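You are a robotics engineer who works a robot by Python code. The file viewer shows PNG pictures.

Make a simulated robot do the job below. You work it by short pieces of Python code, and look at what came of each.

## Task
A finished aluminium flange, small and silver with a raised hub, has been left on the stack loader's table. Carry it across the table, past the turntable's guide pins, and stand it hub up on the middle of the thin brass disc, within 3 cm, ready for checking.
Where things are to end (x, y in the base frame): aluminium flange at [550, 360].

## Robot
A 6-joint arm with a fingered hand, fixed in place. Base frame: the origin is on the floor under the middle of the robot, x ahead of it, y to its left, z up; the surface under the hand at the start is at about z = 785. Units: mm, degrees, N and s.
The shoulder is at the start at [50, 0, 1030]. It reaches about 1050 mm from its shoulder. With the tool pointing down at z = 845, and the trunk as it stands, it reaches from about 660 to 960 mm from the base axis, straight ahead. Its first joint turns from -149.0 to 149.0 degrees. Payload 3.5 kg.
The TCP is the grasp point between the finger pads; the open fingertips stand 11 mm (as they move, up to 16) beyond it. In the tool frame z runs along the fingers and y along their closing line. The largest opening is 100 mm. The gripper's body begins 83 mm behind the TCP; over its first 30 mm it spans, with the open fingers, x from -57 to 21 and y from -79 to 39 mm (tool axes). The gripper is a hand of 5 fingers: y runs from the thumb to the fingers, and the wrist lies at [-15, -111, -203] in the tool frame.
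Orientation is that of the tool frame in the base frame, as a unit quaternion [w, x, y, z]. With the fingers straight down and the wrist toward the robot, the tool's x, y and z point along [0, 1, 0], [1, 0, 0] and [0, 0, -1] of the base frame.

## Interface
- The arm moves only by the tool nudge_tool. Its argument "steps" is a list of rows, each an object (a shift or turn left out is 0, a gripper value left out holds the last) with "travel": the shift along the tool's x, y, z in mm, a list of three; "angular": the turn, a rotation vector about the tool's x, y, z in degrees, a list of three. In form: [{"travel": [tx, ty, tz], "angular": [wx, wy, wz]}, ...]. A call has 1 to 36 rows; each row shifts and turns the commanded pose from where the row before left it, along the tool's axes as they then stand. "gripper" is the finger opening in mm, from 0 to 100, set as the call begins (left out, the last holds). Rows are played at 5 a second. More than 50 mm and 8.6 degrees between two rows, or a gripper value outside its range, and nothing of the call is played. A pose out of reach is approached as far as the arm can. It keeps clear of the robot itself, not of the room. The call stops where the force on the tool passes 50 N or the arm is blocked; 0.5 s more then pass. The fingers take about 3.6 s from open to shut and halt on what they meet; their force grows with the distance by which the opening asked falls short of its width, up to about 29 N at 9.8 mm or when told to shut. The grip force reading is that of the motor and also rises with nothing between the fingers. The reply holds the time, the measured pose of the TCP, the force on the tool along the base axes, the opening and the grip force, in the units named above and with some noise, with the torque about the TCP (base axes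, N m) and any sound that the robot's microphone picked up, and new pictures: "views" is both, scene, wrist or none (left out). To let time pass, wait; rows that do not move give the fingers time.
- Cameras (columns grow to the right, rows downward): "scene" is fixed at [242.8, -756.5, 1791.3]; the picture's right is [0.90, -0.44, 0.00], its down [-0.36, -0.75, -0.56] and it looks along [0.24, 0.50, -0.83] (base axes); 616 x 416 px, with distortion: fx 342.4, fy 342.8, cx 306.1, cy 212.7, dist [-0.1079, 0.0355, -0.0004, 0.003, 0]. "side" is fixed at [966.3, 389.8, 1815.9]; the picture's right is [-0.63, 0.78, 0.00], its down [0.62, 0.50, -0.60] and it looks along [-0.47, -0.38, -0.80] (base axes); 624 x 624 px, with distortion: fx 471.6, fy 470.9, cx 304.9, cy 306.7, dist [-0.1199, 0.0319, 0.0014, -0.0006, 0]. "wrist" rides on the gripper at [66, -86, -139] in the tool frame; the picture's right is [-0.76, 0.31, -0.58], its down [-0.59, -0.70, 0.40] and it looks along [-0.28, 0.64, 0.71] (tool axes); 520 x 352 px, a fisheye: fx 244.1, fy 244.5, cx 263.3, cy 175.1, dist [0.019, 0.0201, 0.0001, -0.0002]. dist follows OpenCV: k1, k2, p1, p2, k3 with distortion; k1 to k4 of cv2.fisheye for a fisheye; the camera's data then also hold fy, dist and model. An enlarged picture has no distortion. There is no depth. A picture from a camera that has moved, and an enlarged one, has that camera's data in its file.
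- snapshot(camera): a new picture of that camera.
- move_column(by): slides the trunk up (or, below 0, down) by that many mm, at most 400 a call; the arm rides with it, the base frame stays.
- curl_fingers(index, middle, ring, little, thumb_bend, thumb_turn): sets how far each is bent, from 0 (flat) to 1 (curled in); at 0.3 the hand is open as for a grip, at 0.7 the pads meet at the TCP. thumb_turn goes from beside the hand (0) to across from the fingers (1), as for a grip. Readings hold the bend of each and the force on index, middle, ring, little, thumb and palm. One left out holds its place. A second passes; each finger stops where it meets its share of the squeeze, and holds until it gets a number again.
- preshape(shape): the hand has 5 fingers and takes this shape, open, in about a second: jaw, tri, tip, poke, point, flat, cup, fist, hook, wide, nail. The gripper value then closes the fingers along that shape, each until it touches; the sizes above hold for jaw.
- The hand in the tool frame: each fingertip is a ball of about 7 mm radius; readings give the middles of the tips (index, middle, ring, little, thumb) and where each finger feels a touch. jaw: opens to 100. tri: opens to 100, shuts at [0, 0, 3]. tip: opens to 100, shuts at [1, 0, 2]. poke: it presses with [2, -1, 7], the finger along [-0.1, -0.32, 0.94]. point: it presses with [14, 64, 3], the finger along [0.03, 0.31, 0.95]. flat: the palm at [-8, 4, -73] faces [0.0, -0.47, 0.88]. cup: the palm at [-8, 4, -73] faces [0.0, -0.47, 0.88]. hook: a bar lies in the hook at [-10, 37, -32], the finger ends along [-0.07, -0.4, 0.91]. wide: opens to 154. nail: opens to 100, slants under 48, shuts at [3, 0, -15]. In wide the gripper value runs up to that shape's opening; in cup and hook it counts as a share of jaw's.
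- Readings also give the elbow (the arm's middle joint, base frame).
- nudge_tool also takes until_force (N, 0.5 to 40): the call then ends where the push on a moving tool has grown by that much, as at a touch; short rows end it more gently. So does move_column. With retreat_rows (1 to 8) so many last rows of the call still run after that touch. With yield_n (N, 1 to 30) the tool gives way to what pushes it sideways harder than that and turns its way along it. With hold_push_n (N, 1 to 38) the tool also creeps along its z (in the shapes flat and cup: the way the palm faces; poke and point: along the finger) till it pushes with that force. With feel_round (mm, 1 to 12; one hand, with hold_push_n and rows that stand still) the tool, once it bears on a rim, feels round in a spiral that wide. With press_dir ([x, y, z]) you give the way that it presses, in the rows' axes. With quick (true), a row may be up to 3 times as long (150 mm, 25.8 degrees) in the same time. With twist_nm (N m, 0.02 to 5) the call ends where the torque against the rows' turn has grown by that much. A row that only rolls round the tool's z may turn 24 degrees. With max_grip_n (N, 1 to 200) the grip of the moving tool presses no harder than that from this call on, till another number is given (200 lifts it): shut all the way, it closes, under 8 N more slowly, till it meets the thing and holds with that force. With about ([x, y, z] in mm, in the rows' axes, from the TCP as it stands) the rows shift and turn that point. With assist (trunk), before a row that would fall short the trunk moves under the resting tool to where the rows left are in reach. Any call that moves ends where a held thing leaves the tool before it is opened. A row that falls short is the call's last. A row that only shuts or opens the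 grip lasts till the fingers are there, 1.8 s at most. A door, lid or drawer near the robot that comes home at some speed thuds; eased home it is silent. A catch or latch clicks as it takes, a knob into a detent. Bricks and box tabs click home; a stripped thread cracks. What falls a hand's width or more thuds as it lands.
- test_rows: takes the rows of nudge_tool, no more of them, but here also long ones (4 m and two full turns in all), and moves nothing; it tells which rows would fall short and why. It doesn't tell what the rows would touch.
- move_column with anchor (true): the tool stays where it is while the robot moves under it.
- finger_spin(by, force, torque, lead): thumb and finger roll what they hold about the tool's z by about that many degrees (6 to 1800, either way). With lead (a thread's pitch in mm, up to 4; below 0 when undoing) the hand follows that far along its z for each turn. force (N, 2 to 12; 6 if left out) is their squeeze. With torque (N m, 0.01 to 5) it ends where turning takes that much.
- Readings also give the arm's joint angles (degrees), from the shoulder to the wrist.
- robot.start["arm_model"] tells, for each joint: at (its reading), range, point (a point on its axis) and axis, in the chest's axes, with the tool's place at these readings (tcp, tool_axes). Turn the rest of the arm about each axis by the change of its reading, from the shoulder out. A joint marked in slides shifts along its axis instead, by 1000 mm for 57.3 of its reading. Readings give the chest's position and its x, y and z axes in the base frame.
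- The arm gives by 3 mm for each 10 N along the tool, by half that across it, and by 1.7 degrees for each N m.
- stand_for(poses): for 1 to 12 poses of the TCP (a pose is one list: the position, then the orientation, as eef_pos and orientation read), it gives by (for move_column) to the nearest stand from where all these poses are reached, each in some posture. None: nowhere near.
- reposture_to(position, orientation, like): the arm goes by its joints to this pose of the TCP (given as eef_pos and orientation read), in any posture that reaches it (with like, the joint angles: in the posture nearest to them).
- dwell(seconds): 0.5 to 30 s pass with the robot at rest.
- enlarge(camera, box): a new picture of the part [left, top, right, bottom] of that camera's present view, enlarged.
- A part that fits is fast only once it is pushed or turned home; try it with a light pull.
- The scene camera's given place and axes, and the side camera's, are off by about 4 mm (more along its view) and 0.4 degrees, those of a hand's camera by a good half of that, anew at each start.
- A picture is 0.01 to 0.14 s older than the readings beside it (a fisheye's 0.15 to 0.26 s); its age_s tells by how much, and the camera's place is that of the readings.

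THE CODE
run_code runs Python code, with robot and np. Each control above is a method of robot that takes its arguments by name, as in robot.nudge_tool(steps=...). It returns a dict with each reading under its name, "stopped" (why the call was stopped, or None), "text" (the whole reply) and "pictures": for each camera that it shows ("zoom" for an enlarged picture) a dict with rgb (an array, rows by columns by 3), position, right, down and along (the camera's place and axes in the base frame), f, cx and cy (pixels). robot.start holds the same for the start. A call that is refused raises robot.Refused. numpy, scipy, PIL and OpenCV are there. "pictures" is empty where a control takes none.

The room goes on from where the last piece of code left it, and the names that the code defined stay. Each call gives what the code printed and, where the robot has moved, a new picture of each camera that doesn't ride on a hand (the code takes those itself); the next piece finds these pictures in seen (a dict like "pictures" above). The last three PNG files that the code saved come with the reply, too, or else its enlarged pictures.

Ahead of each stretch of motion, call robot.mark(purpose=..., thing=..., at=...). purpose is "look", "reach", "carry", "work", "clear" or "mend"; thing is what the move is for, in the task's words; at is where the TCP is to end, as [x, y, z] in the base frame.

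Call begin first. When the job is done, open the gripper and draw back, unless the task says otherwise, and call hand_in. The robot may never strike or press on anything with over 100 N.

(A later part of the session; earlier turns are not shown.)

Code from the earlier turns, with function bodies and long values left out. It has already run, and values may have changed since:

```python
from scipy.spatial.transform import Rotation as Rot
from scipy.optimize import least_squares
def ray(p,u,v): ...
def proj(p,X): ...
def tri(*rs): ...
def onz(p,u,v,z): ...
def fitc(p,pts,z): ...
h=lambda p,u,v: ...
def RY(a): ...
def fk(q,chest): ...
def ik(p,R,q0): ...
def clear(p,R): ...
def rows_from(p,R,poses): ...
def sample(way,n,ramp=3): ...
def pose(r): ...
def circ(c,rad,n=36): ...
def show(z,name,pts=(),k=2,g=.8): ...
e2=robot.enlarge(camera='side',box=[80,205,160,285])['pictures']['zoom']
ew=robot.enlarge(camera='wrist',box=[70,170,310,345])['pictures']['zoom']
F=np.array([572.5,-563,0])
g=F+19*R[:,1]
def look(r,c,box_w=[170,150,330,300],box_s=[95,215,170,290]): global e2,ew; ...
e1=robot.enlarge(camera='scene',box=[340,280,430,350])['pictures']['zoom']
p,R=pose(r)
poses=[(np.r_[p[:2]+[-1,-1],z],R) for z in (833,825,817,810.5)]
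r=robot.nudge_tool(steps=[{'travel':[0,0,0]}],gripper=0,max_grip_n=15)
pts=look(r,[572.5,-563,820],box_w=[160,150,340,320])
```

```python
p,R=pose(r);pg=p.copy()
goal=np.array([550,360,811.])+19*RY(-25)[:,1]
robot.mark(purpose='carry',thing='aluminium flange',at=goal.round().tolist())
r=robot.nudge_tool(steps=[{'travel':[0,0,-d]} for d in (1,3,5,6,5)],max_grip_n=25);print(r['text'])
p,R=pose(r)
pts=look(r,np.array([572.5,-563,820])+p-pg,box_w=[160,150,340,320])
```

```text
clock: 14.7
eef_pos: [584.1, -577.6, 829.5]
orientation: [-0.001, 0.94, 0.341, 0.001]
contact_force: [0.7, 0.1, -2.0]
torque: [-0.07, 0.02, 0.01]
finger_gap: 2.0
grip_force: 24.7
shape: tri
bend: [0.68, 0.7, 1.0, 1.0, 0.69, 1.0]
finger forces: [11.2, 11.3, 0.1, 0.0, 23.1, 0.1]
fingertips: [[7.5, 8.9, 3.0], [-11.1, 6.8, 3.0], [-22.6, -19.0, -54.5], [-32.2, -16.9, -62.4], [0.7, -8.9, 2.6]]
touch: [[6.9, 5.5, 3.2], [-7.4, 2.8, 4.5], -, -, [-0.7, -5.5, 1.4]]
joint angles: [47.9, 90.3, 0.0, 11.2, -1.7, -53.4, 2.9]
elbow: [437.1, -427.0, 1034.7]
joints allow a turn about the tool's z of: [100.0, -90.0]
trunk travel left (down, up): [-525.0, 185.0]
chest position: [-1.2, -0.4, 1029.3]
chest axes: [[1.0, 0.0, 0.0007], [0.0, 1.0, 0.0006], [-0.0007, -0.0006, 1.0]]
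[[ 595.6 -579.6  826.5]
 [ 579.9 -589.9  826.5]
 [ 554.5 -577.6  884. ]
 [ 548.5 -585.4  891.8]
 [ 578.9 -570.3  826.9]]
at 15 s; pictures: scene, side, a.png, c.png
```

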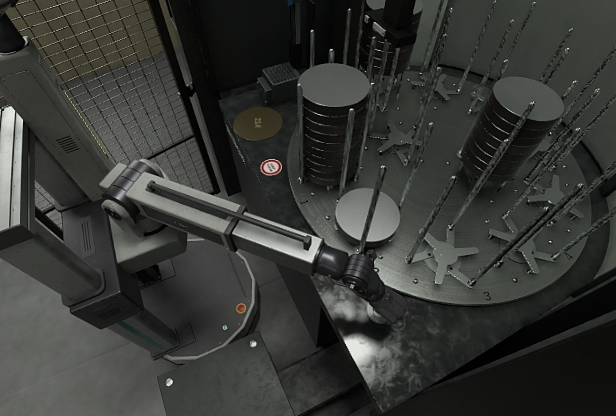

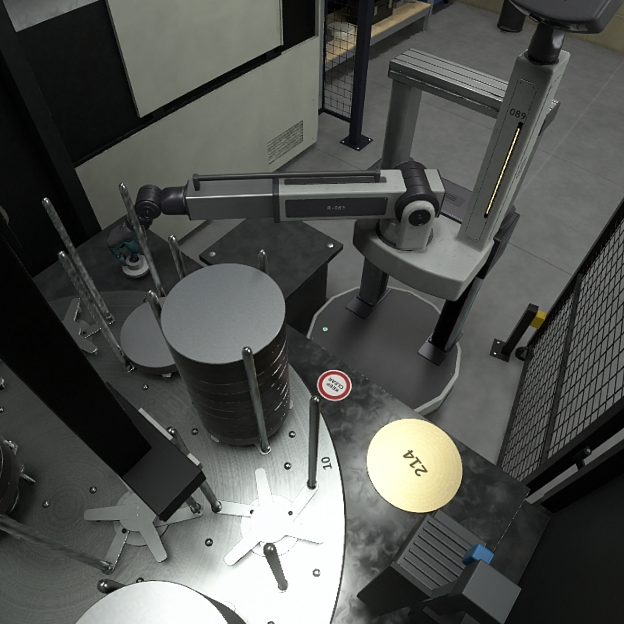

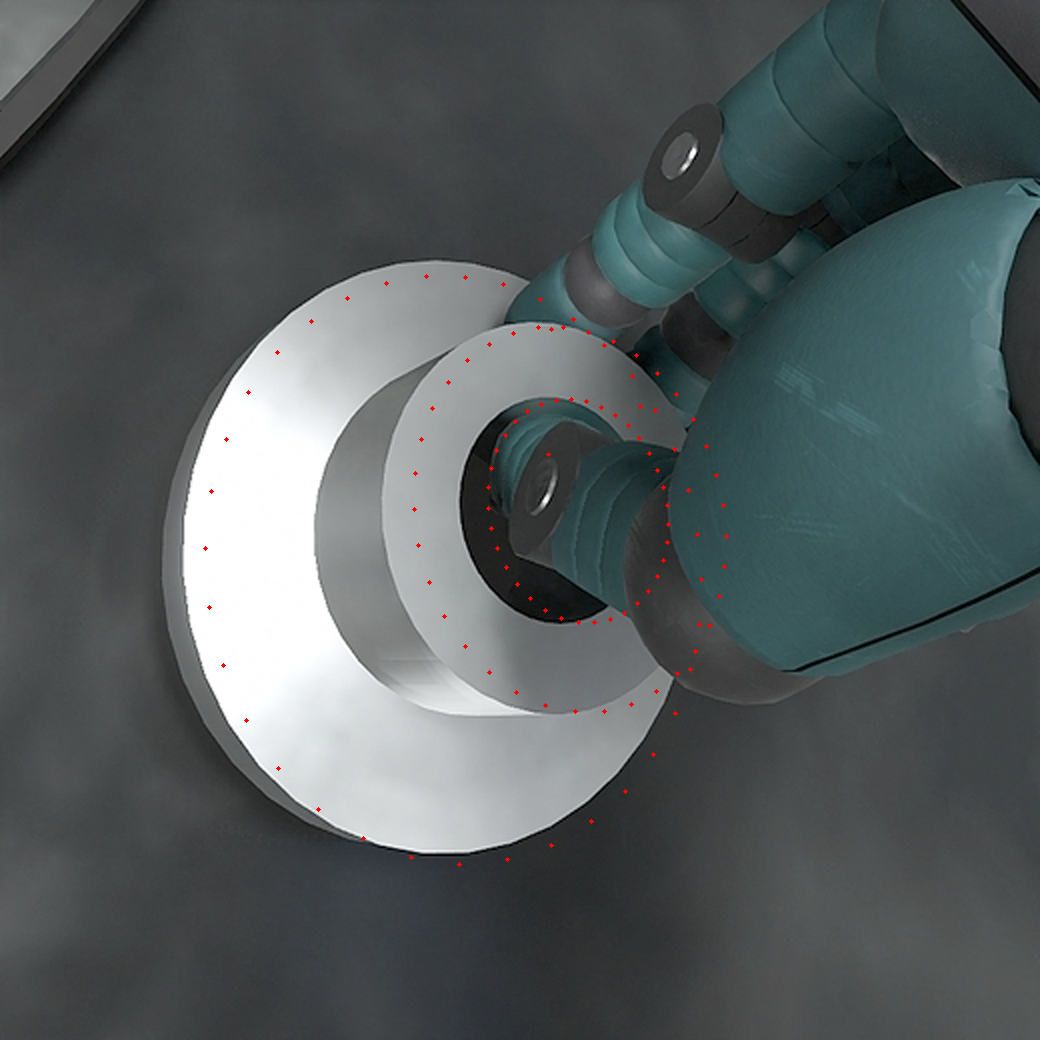

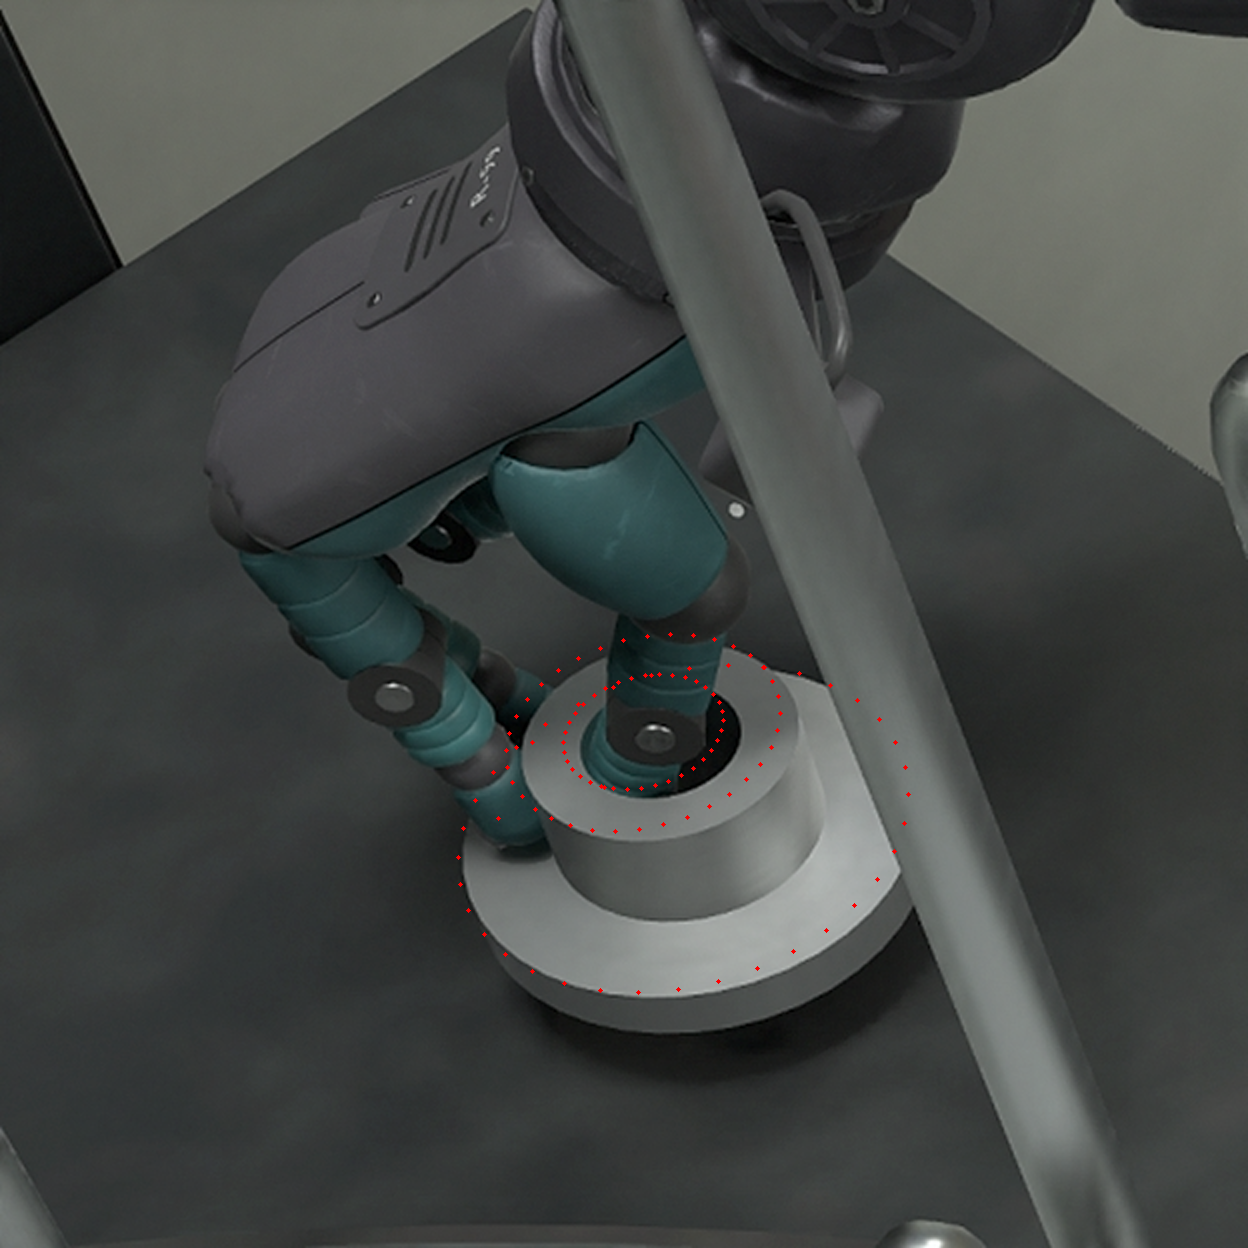

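```python
def fitflange(z,sets,p,R,k=2):
    def f(x):
        Q=Rot.from_rotvec([x[3],x[4],0]).as_matrix();n=Q[:,2];res=[]
        for (rad,hh),P in sets.items():
            c=x[:3]+n*hh
            for u,v in P:
                o,d=ray(z,(u+.5)/k-.5,(v+.5)/k-.5);X=o+d*((c-o)@n)/(d@n);res.append(np.linalg.norm(X-c)-rad)
        return res
    s=least_squares(f,np.r_[p+R@[0,-19,24],0,0]);x=s.x;n=Rot.from_rotvec([x[3],x[4],0]).as_matrix()[:,2]
    return R.T@(x[:3]-p),R.T@n,np.abs(s.fun).max()
sets={(40,10):[(436,261),(184,535),(440,853),(300,313),(250,760),(620,770)],(24,35):[(535,322),(382,500),(555,713),(430,647)],(14,35):[(548,397),(460,502),(562,622)],(24,10):[(315,525),(480,715)]}
ct,nt,e=fitflange(ew,sets,p,R);print(ct,nt,e,np.degrees(np.arccos(-nt[2])))
ew_lift=ew
sph=[((2,-17,20),42),((8,20,-8),12),((8,38,-35),14),((12,25,-75),18),((-12,42,-35),14),((-30,25,-35),14),((-45,15,-45),14),((-15,0,-90),42),((0,-35,-40),20),((-15,-55,-130),45),((-15,-111,-203),62),((66,-90,-145),24)]
way=[[*p,-50],[574,-574,875,-50],[495,-460,1015,-50],[476,-270,1135,-50],[478,-100,1181,-50],[477,25,1172,-46],[505,200,1060,-35],[560,338,895,-26],[566,352,840,-25]]
car=sample(way,36)
q=np.array(r['joint angles'])
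for P,Q in car:
    q=ik(P,Q,q);print(P.round(),q.round(1),clear(P,Q))
rows=rows_from(p,R,car)
print(robot.test_rows(steps=rows)['text'])
print([ (round(np.linalg.norm(x['travel'])),round(float(np.linalg.norm(x['angular'])),1)) for x in rows])
ew2=robot.enlarge(camera='wrist',box=[160,150,340,320])['pictures']['zoom']
def fl(p,R):
    n=R@nt;c=p+R@ct;Q=Rot.align_vectors([n],[[0,0,1]])[0].as_matrix()
    return np.vstack([circ([0,0,hh],rad)@Q.T+c for rad,hh in ((40,10),(24,35),(14,35))])
show(ew2,'a.png',fl(p,R),g=.7)
show(robot.snapshot(camera='side')['pictures']['side'],'b.png',np.vstack([[P for P,Q in car],[P+Q@[-15,-111,-260] for P,Q in car]]))
show(robot.snapshot(camera='scene')['pictures']['scene'],'c.png',np.vstack([[P for P,Q in car],[P+Q@[-15,-111,-260] for P,Q in car]]))
```

```text
[  1.59238365 -18.57827141  24.16156562] [ 0.02947691 -0.07575988 -0.9966903 ] 0.7127303018470137 4.662854336227002
[ 582. -577.  839.] [ 48.1  91.1  -0.   11.1  -1.3 -54.1   2.3] (67, 11, 4)
[ 579. -576.  858.] [ 48.3  92.7  -0.   11.   -1.2 -55.7   2. ] (67, 11, 4)
[ 570. -572.  885.] [ 48.6  95.1  -0.   10.6  -0.9 -58.1   1.6] (68, 11, 4)
[ 554. -558.  917.] [ 48.9  98.1  -0.    9.6  -0.7 -61.    1.3] (66, 11, 4)
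[ 536. -537.  944.] [ 48.9 100.9  -0.    8.3  -0.7 -63.8   1.3] (67, 11, 4)
[ 519. -513.  969.] [ 48.6 103.7   0.    6.9  -0.9 -66.7   1.5] (73, 11, 4)
[ 504. -486.  992.] [ 47.9 106.7   0.    5.6  -1.3 -69.7   2.2] (85, 11, 4)
[ 495. -458. 1017.] [ 46.6 109.9   0.    4.6  -2.1 -72.9   3.4] (96, 0, 4)
[ 489. -429. 1041.] [ 44.8 113.2   0.    3.8  -3.2 -76.3   5. ] (90, 0, 4)
[ 485. -398. 1064.] [ 42.6 116.5  -0.    3.1  -4.5 -79.7   6.8] (83, 3, 4)
[ 481. -367. 1085.] [ 39.9 119.7  -0.    2.5  -6.  -83.2   8.8] (81, 2, 4)
[ 478. -333. 1105.] [ 36.8 122.9   0.    1.9  -7.9 -86.6  11.1] (84, 2, 4)
[ 476. -299. 1123.] [ 33.1 125.8  -0.    1.5 -10.  -90.   13.7] (96, 2, 4)
[ 476. -264. 1137.] [ 28.8 128.5  -0.    1.2 -12.6 -93.3  16.5] (115, 2, 4)
[ 476. -228. 1151.] [ 23.9 130.9   0.    1.  -15.4 -96.5  19.6] (123, 11, 0)
[ 477. -191. 1164.] [ 18.7 132.9   0.    0.9 -18.5 -99.6  22.8] (112, 11, 0)
[ 478. -154. 1174.] [  12.9  134.6    0.     0.9  -21.8 -102.6   26.2] (107, 0, 0)
[ 478. -116. 1180.] [   6.8  135.5   -0.     0.9  -25.3 -105.2   29.9] (81, 0, 0)
[ 478.  -78. 1181.] [   0.5  135.8   -0.     0.8  -28.5 -107.3   33.7] (63, 0, 0)
[ 478.  -39. 1179.] [  -5.7  135.6   -0.     0.7  -31.1 -109.    37. ] (54, 3, 0)
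[ 4.770e+02 -1.000e+00  1.175e+03] [ -11.6  135.1    0.     0.7  -33.2 -110.2   40.1] (44, 2, 0)
[ 477.   37. 1170.] [ -17.3  134.1   -0.     0.8  -35.  -110.9   43.2] (54, 2, 0)
[ 480.   73. 1157.] [ -22.3  132.1    0.     0.8  -35.9 -110.5   46.4] (69, 2, 8)
[ 484.  106. 1137.] [ -26.3  129.3   -0.     0.7  -36.1 -109.1   49.4] (78, 2, 8)
[ 490.  137. 1114.] [ -29.5  126.    -0.     0.6  -36.  -107.1   52.2] (88, 4, 8)
[ 497.  166. 1090.] [ -32.3  122.5   -0.     0.6  -35.7 -104.6   54.8] (99, 4, 8)
[ 504.  194. 1065.] [ -34.8  119.    -0.     0.8  -35.4 -101.9   57.3] (114, 4, 8)
[ 511.  223. 1040.] [-37.  115.4   0.    1.1 -35.1 -99.2  59.7] (130, 4, 8)
[ 521.  250. 1015.] [-38.7 111.7  -0.    1.7 -34.8 -96.2  61.8] (148, 4, 8)
[532. 276. 988.] [-40.1 108.2   0.    2.3 -34.6 -93.1  63.6] (150, 2, 7)
[543. 300. 960.] [-41.2 104.6   0.    3.  -34.4 -89.9  65.3] (146, 4, 7)
[552. 321. 929.] [-42.1 100.9   0.    3.7 -34.3 -86.6  66.9] (144, 4, 7)
[560. 338. 896.] [-42.7  97.2  -0.    4.2 -34.4 -83.3  68.6] (145, 4, 7)
[563. 346. 868.] [-43.   94.3  -0.    4.5 -34.6 -80.7  70. ] (147, 4, 7)
[565. 350. 849.] [-43.2  92.4  -0.    4.7 -34.8 -79.1  71. ] (148, 4, 7)
[566. 352. 840.] [-43.3  91.4  -0.    4.7 -34.9 -78.2  71.5] (148, 4, 7)
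every row is in reach
fingertips at the last pose, as now bent (base frame): [[577.0, 355.0, 834.0], [567.0, 340.0, 835.0], [538.0, 339.0, 893.0], [536.0, 330.0, 901.0], [557.0, 356.0, 835.0]]
[(10, 0.2), (19, 0.0), (29, 0.0), (38, 0.0), (39, 0.0), (39, 0.0), (39, 0.0), (38, 0.0), (39, 0.0), (39, 0.0), (39, 0.0), (39, 0.0), (39, 0.0), (39, 0.0), (39, 0.0), (39, 0.0), (39, 0.0), (39, 0.0), (39, 0.2), (39, 1.1), (39, 1.6), (39, 1.7), (38, 1.9), (39, 2.1), (39, 2.1), (39, 2.0), (39, 1.9), (39, 1.8), (39, 1.8), (39, 1.7), (39, 1.6), (39, 1.4), (38, 1.1), (29, 0.6), (19, 0.3), (10, 0.1)]
at 15 s; pictures: scene, side, a.png, b.png, c.png
```

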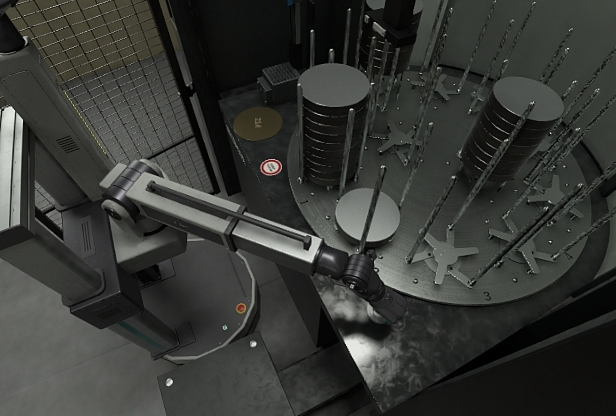

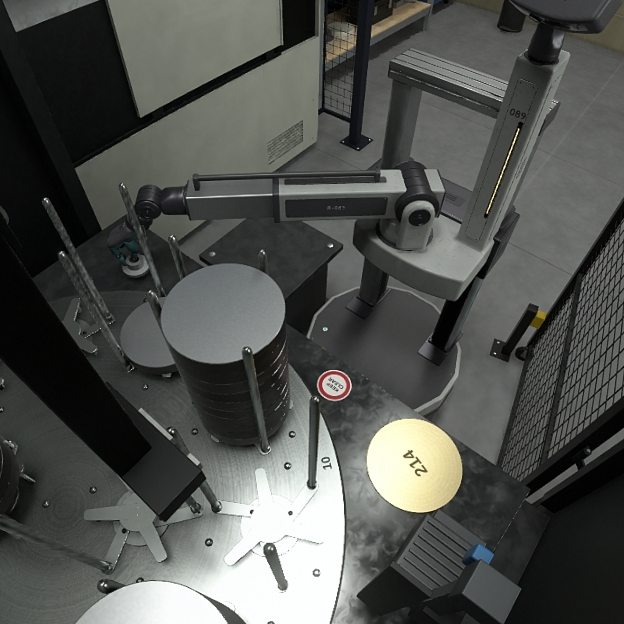

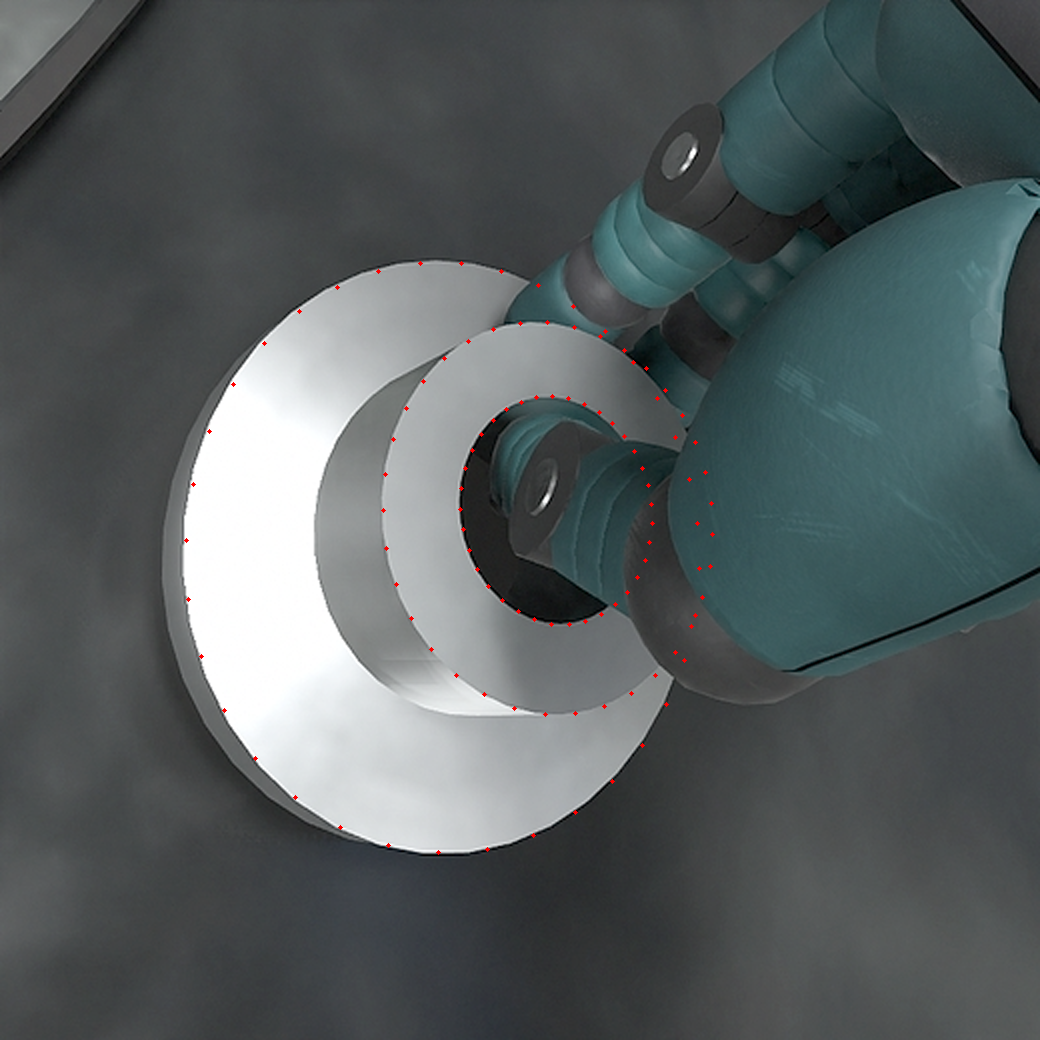

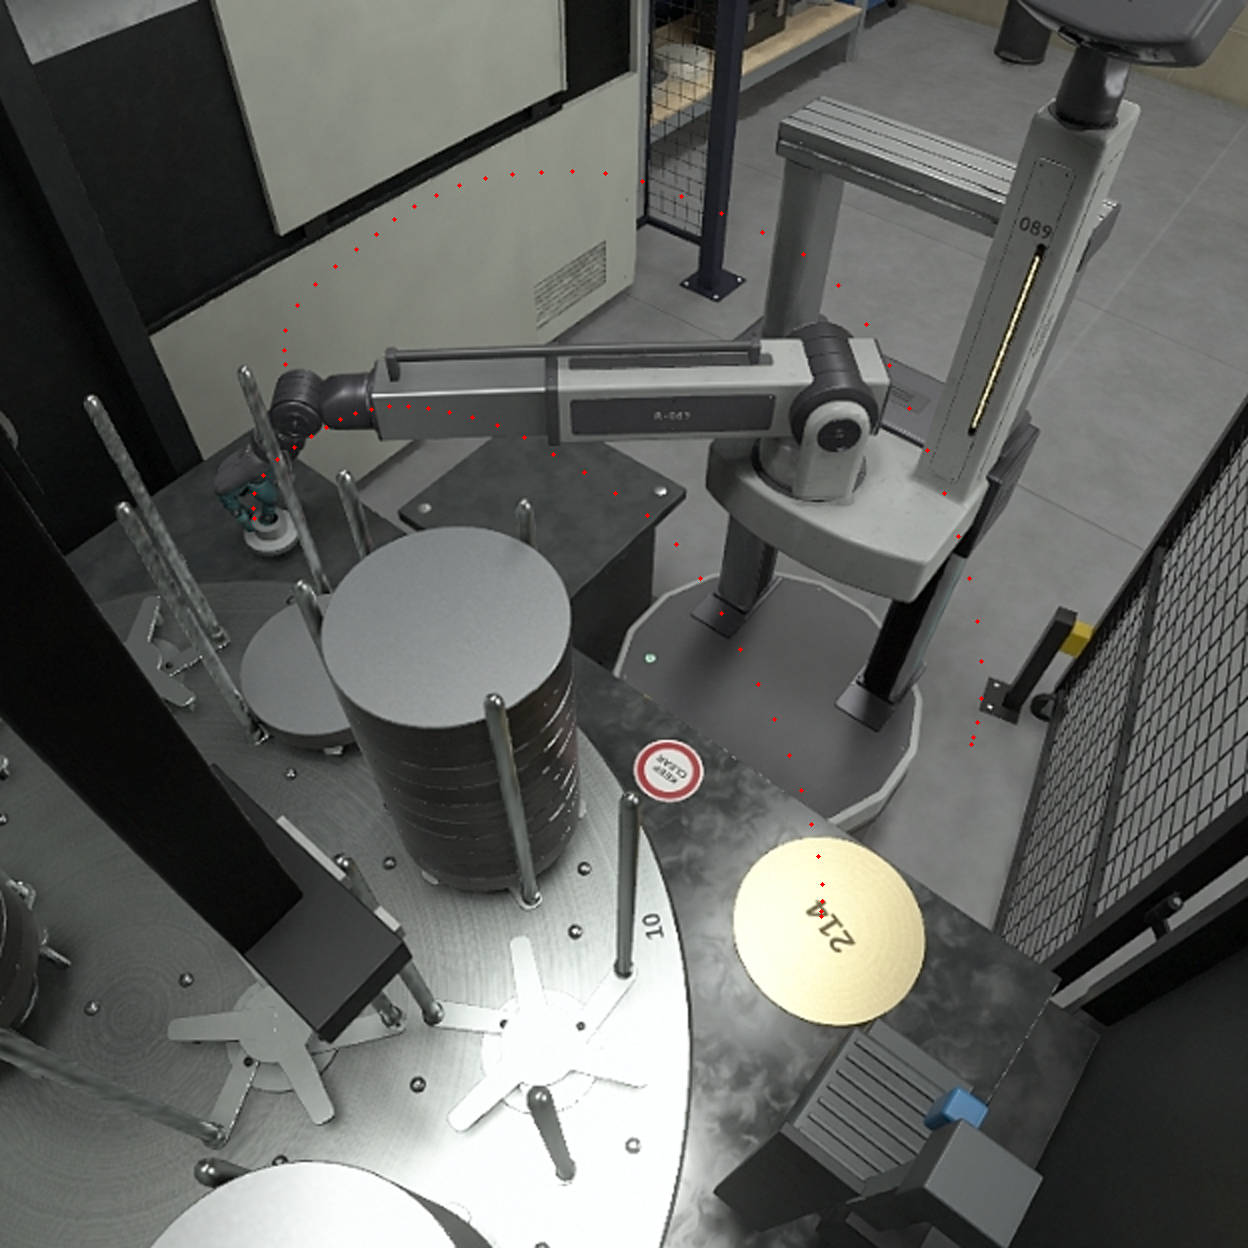

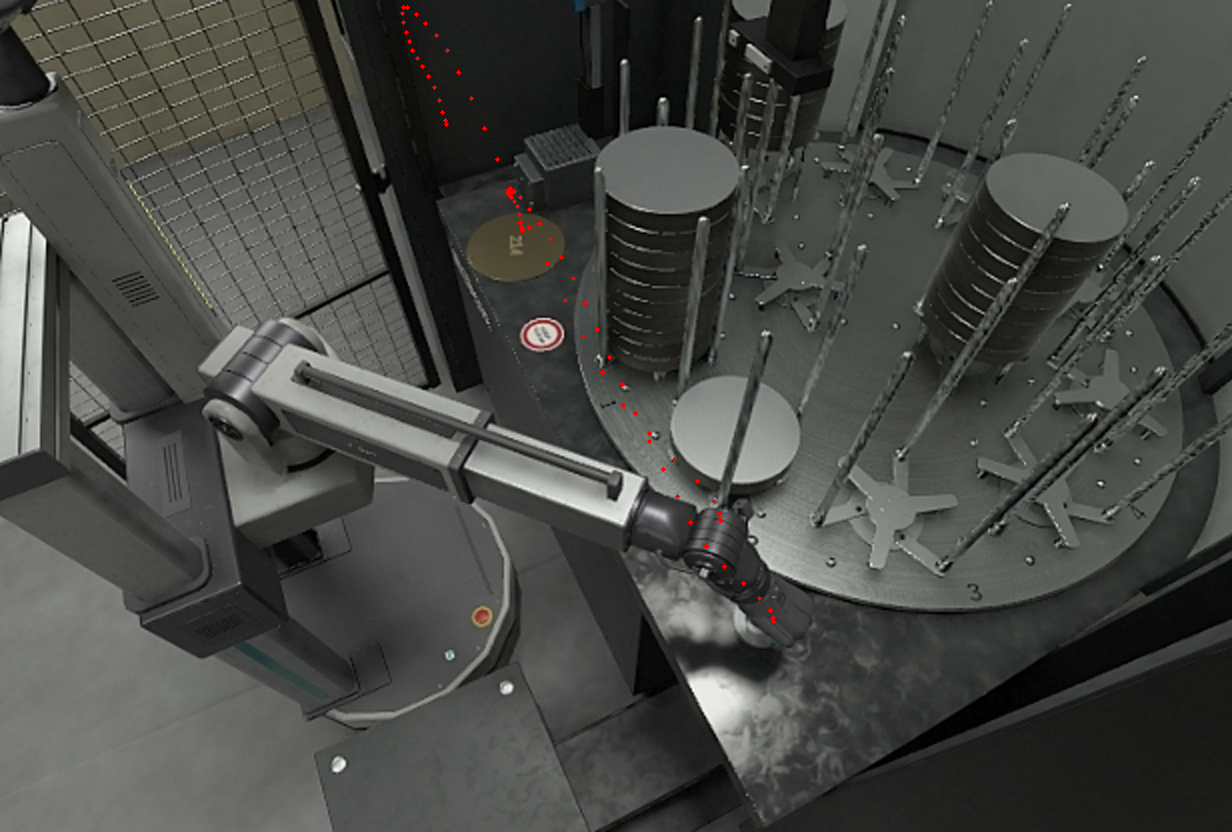

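```python
rv=Rot.align_vectors([[0,0,-1.]],[nt])[0].as_rotvec()
car2=[(P,Q@Rot.from_rotvec(rv*np.clip((i-24)/10,0,1)).as_matrix()) for i,(P,Q) in enumerate(car)]
print(car2[-1][1]@nt,car2[-1][0]+car2[-1][1]@ct)
rows=rows_from(p,R,car2)
t=robot.test_rows(steps=rows)['text'];print(t)
if t.startswith('every row'):
    r=robot.nudge_tool(steps=rows);print(r['text'])
    p,R=pose(r);print(p+R@ct,R@nt)
    ew=robot.enlarge(camera='wrist',box=[160,150,340,320])['pictures']['zoom'];show(ew,'a.png',fl(p,R),g=.8)
    w1=robot.snapshot(camera='wrist')['pictures']['wrist'];show(w1,'b.png',circ([550,360,787],107),k=3)
    e2=robot.enlarge(camera='side',box=[350,390,490,530])['pictures']['zoom'];show(e2,'c.png',np.vstack([fl(p,R),circ([550,360,787],107)]))
```

```text
[-1.98053206e-18 -8.52812490e-18  1.00000000e+00] [548.51829498 362.6709975  817.37282808]
every row is in reach
fingertips at the last pose, as now bent (base frame): [[576.0, 355.0, 834.0], [567.0, 340.0, 834.0], [542.0, 336.0, 893.0], [540.0, 326.0, 901.0], [557.0, 356.0, 835.0]]
clock: 23.0
eef_pos: [564.5, 352.4, 838.5]
orientation: [-0.038, 0.843, 0.536, -0.009]
contact_force: [-0.2, 0.2, -0.8]
torque: [-0.04, -0.03, 0.0]
finger_gap: 0.1
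grip_force: 24.8
shape: tri
bend: [0.69, 0.69, 1.0, 1.0, 0.69, 1.0]
finger forces: [10.8, 15.7, 0.0, 0.0, 24.1, 0.1]
fingertips: [[8.8, 8.3, 1.8], [-7.7, 7.7, 4.2], [-22.6, -19.0, -54.5], [-32.2, -16.9, -62.4], [-0.8, -10.0, 2.9]]
touch: [[7.6, 3.4, 2.9], [-5.9, 4.4, 3.9], -, -, [0.0, -5.3, 1.7]]
joint angles: [-41.6, 92.0, 0.0, 4.7, -29.8, -78.3, 69.8]
elbow: [397.2, 304.9, 1045.5]
joints allow a turn about the tool's z of: [60.0, -130.0]
trunk travel left (down, up): [-525.0, 185.0]
chest position: [-1.8, 0.4, 1029.1]
chest axes: [[1.0, 0.0, 0.0008], [0.0, 1.0, -0.0015], [-0.0008, 0.0015, 1.0]]
[547.03978174 363.00045532 815.82313441] [-1.67900609e-04  4.39067749e-03  9.99990347e-01]
at 23 s; pictures: scene, side, a.png, b.png, c.png
```

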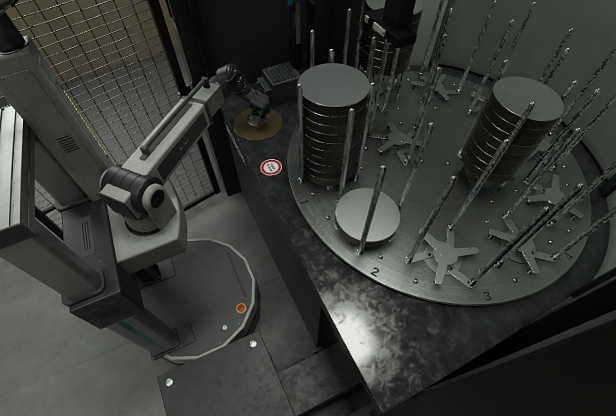

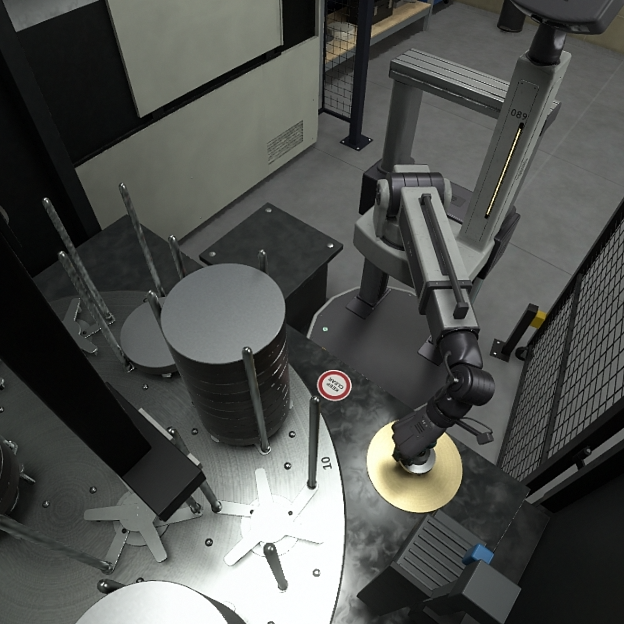

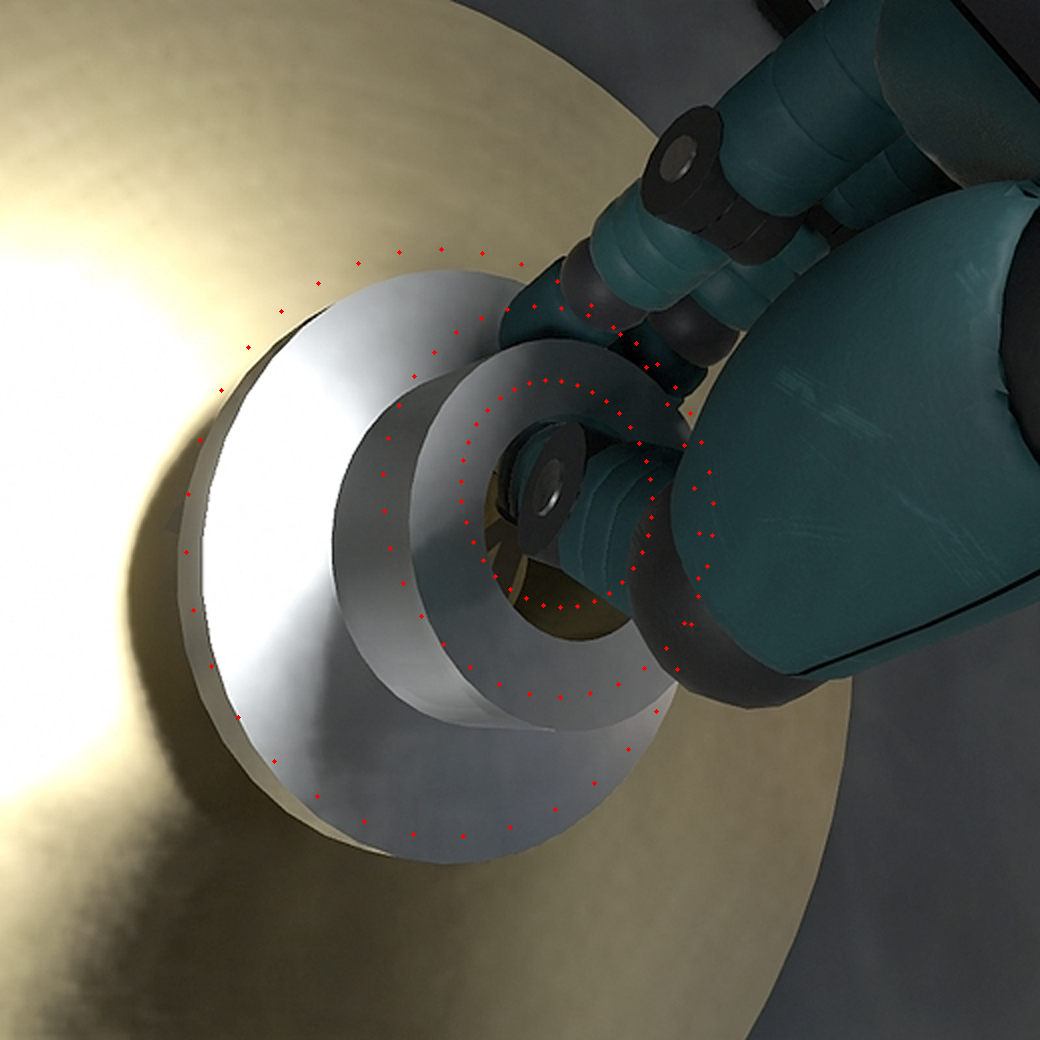

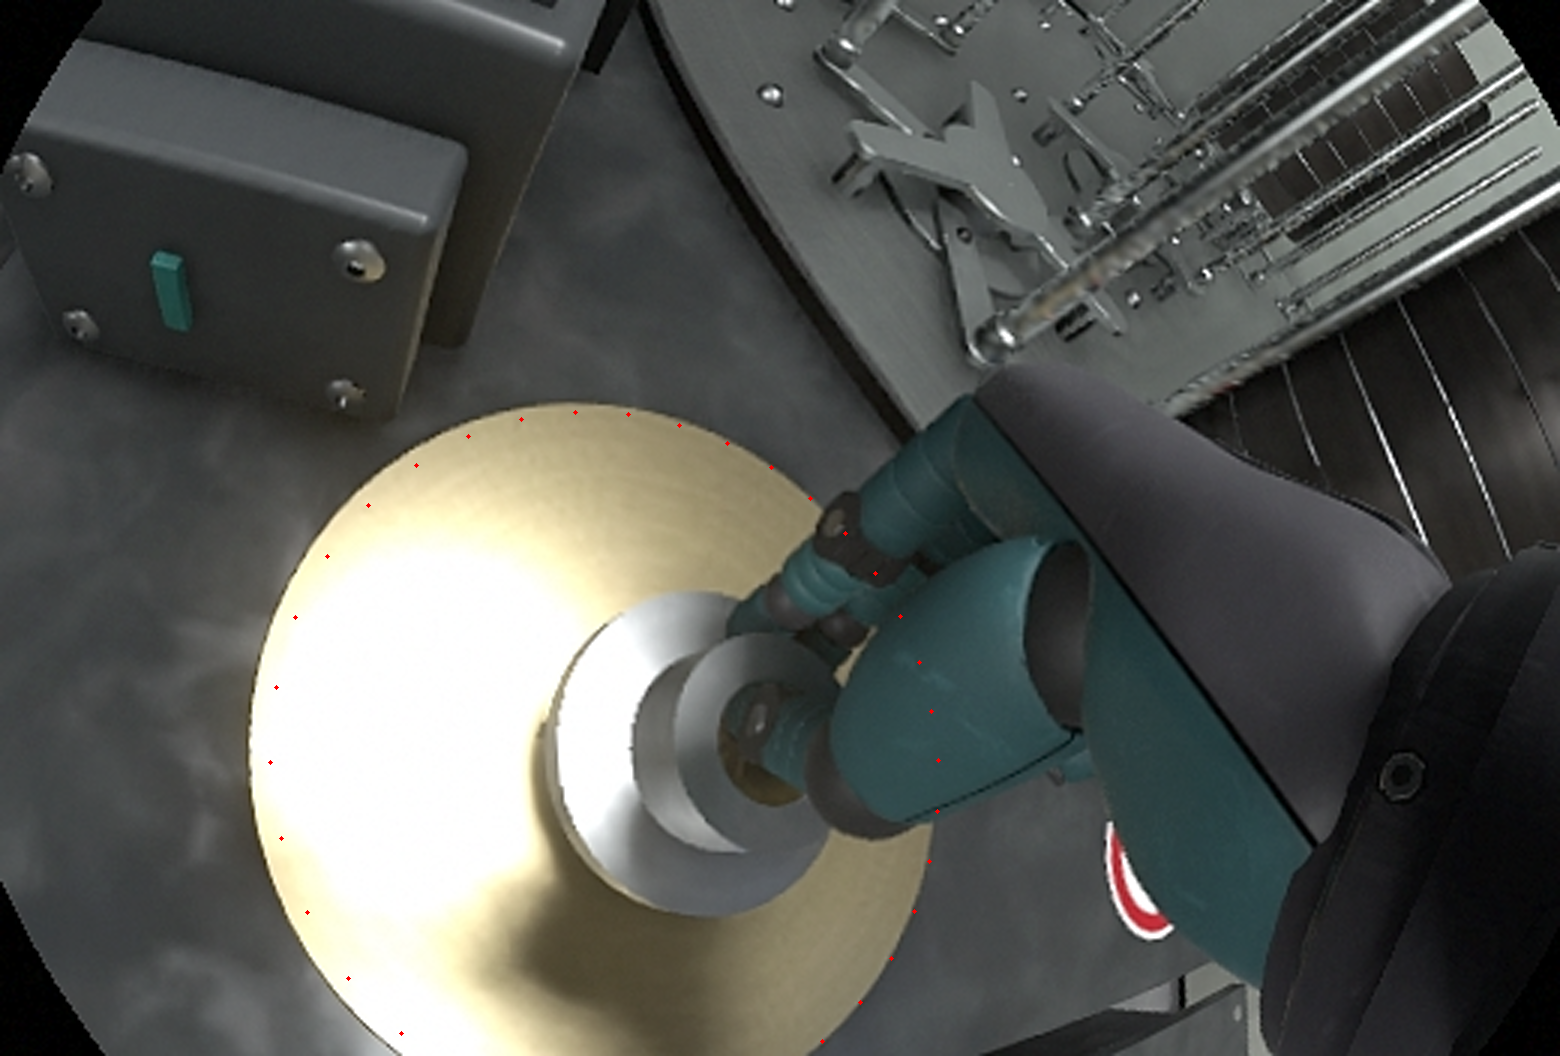

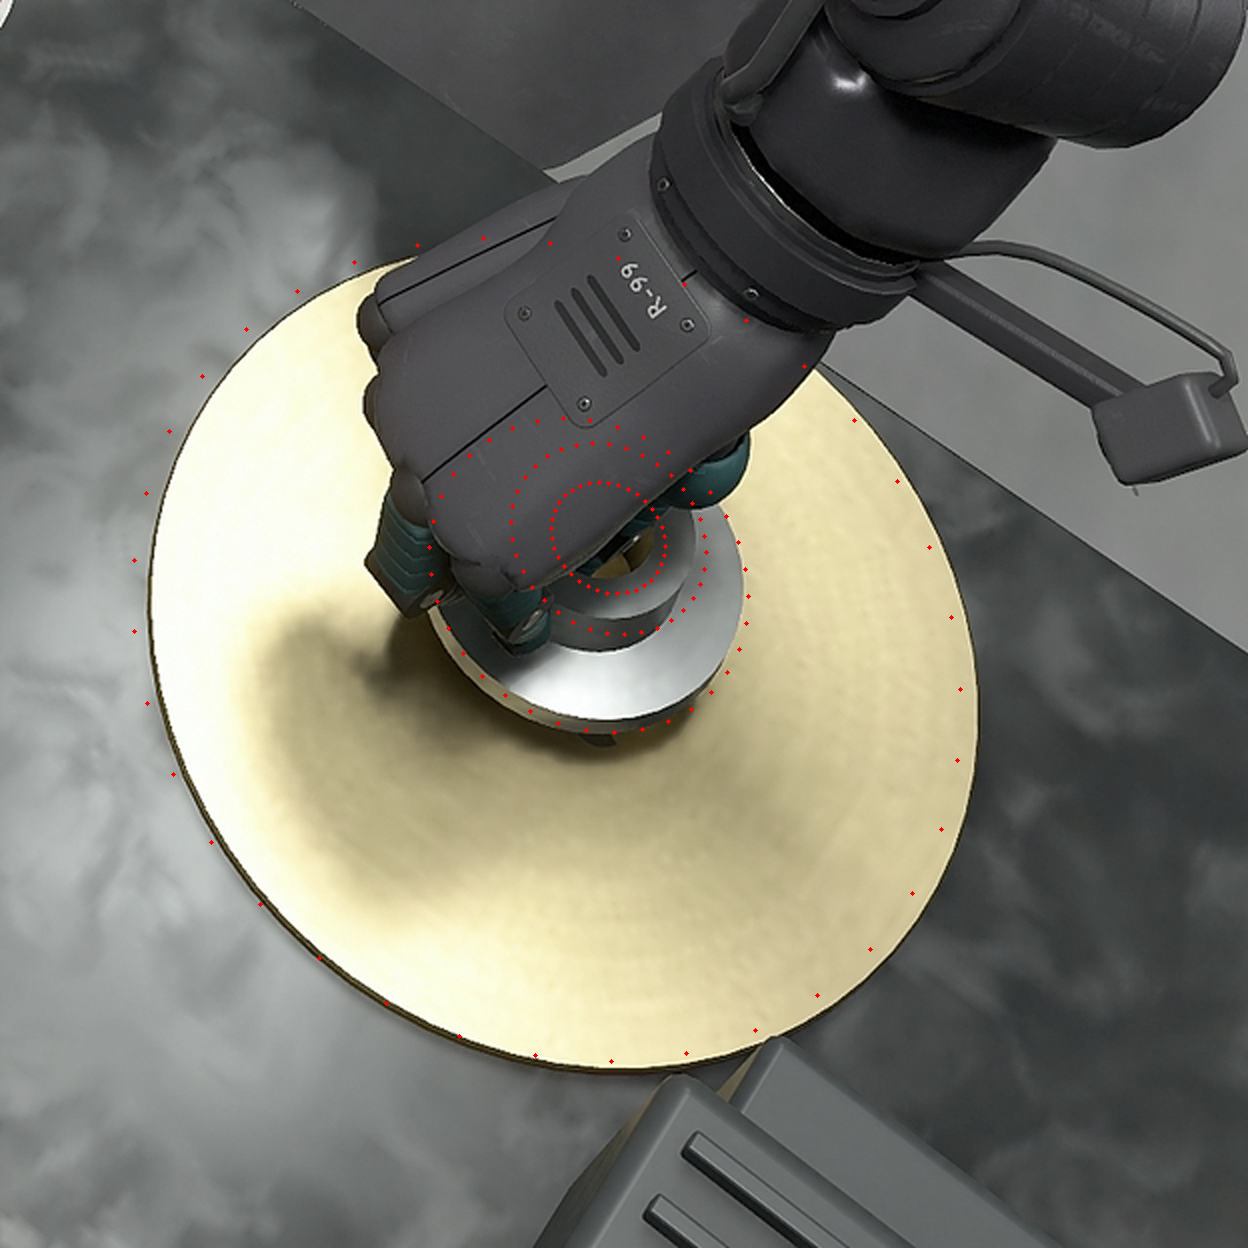

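```python
sets={(40,10):[(450,270),(202,570),(450,864),(330,306),(280,790),(620,773)],(24,35):[(555,339),(410,520),(580,731),(470,680)],(14,35):[(565,418),(484,520),(580,641)],(24,10):[(333,540),(490,727)]}
ct,nt,e=fitflange(ew,sets,p,R);print(ct,nt,e,R@nt,p+R@ct)
rv=Rot.align_vectors([[0,0,1.]],[R@nt])[0].as_rotvec();print(np.degrees(rv))
assert np.degrees(np.linalg.norm(rv))<7
Q=Rot.from_rotvec(rv).as_matrix()@R
g=np.array([550,362,787.])-Q@ct;print(g)
robot.mark(purpose='carry',thing='aluminium flange',at=g.round().tolist())
poses=[(p+(g+[0,0,8]-p)*f,Rot.from_rotvec(rv*f).as_matrix()@R) for f in (.25,.5,.75,1)]+[(g+[0,0,d],Q) for d in (5,3,1.5,0,-1.5,-3,-4.5)]
r=robot.nudge_tool(steps=rows_from(p,R,poses),until_force=3.5);print(r['text'])
p,R=pose(r);print(p+R@ct,R@nt)
ew=robot.enlarge(camera='wrist',box=[160,150,340,320])['pictures']['zoom'];show(ew,'a.png',fl(p,R),g=.8)
e1=robot.enlarge(camera='scene',box=[222,90,298,148])['pictures']['zoom'];show(e1,'b.png',g=.6)
```

```text
[ -1.00797273 -20.45120925  25.87120496] [-0.04644867 -0.07172071 -0.99634264] 1.287397483042895 [-0.0288019  -0.06599778  0.997404  ] [544.14696431 361.53136601 814.19034538]
[-3.78466954  1.65165702  0.        ]
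[571.05343714 354.47356044 811.26299048]
clock: 25.1
eef_pos: [571.9, 354.4, 814.6]
orientation: [-0.019, 0.842, 0.537, -0.04]
contact_force: [0.1, -0.4, -1.1]
torque: [0.05, -0.01, -0.02]
finger_gap: 0.5
grip_force: 24.7
shape: tri
bend: [0.69, 0.7, 1.0, 1.0, 0.69, 1.0]
finger forces: [12.1, 13.8, 0.0, 0.0, 23.9, 0.1]
fingertips: [[8.8, 8.3, 1.8], [-7.9, 7.9, 3.7], [-22.6, -19.0, -54.5], [-32.2, -16.9, -62.4], [0.0, -10.1, 3.1]]
touch: [[6.2, 4.4, 2.7], [-6.0, 4.2, 5.0], -, -, [-0.3, -5.8, 2.0]]
joint angles: [-41.8, 89.7, 0.0, 5.8, -31.3, -79.5, 69.0]
elbow: [410.0, 320.8, 1026.5]
joints allow a turn about the tool's z of: [60.0, -130.0]
trunk travel left (down, up): [-525.0, 185.0]
chest position: [-1.8, 0.4, 1029.1]
chest axes: [[1.0, 0.0, 0.0008], [0.0, 1.0, -0.0015], [-0.0008, 0.0015, 1.0]]
stopped in row 8: the force on the tool changed by as much as was asked; the commanded pose now lies on the row's line, as far along as the tool got
[550.72863513 361.83556309 790.41171924] [ 3.22015592e-03 -8.97008447e-04  9.99994413e-01]
at 25 s; pictures: scene, side, a.png, b.png
```

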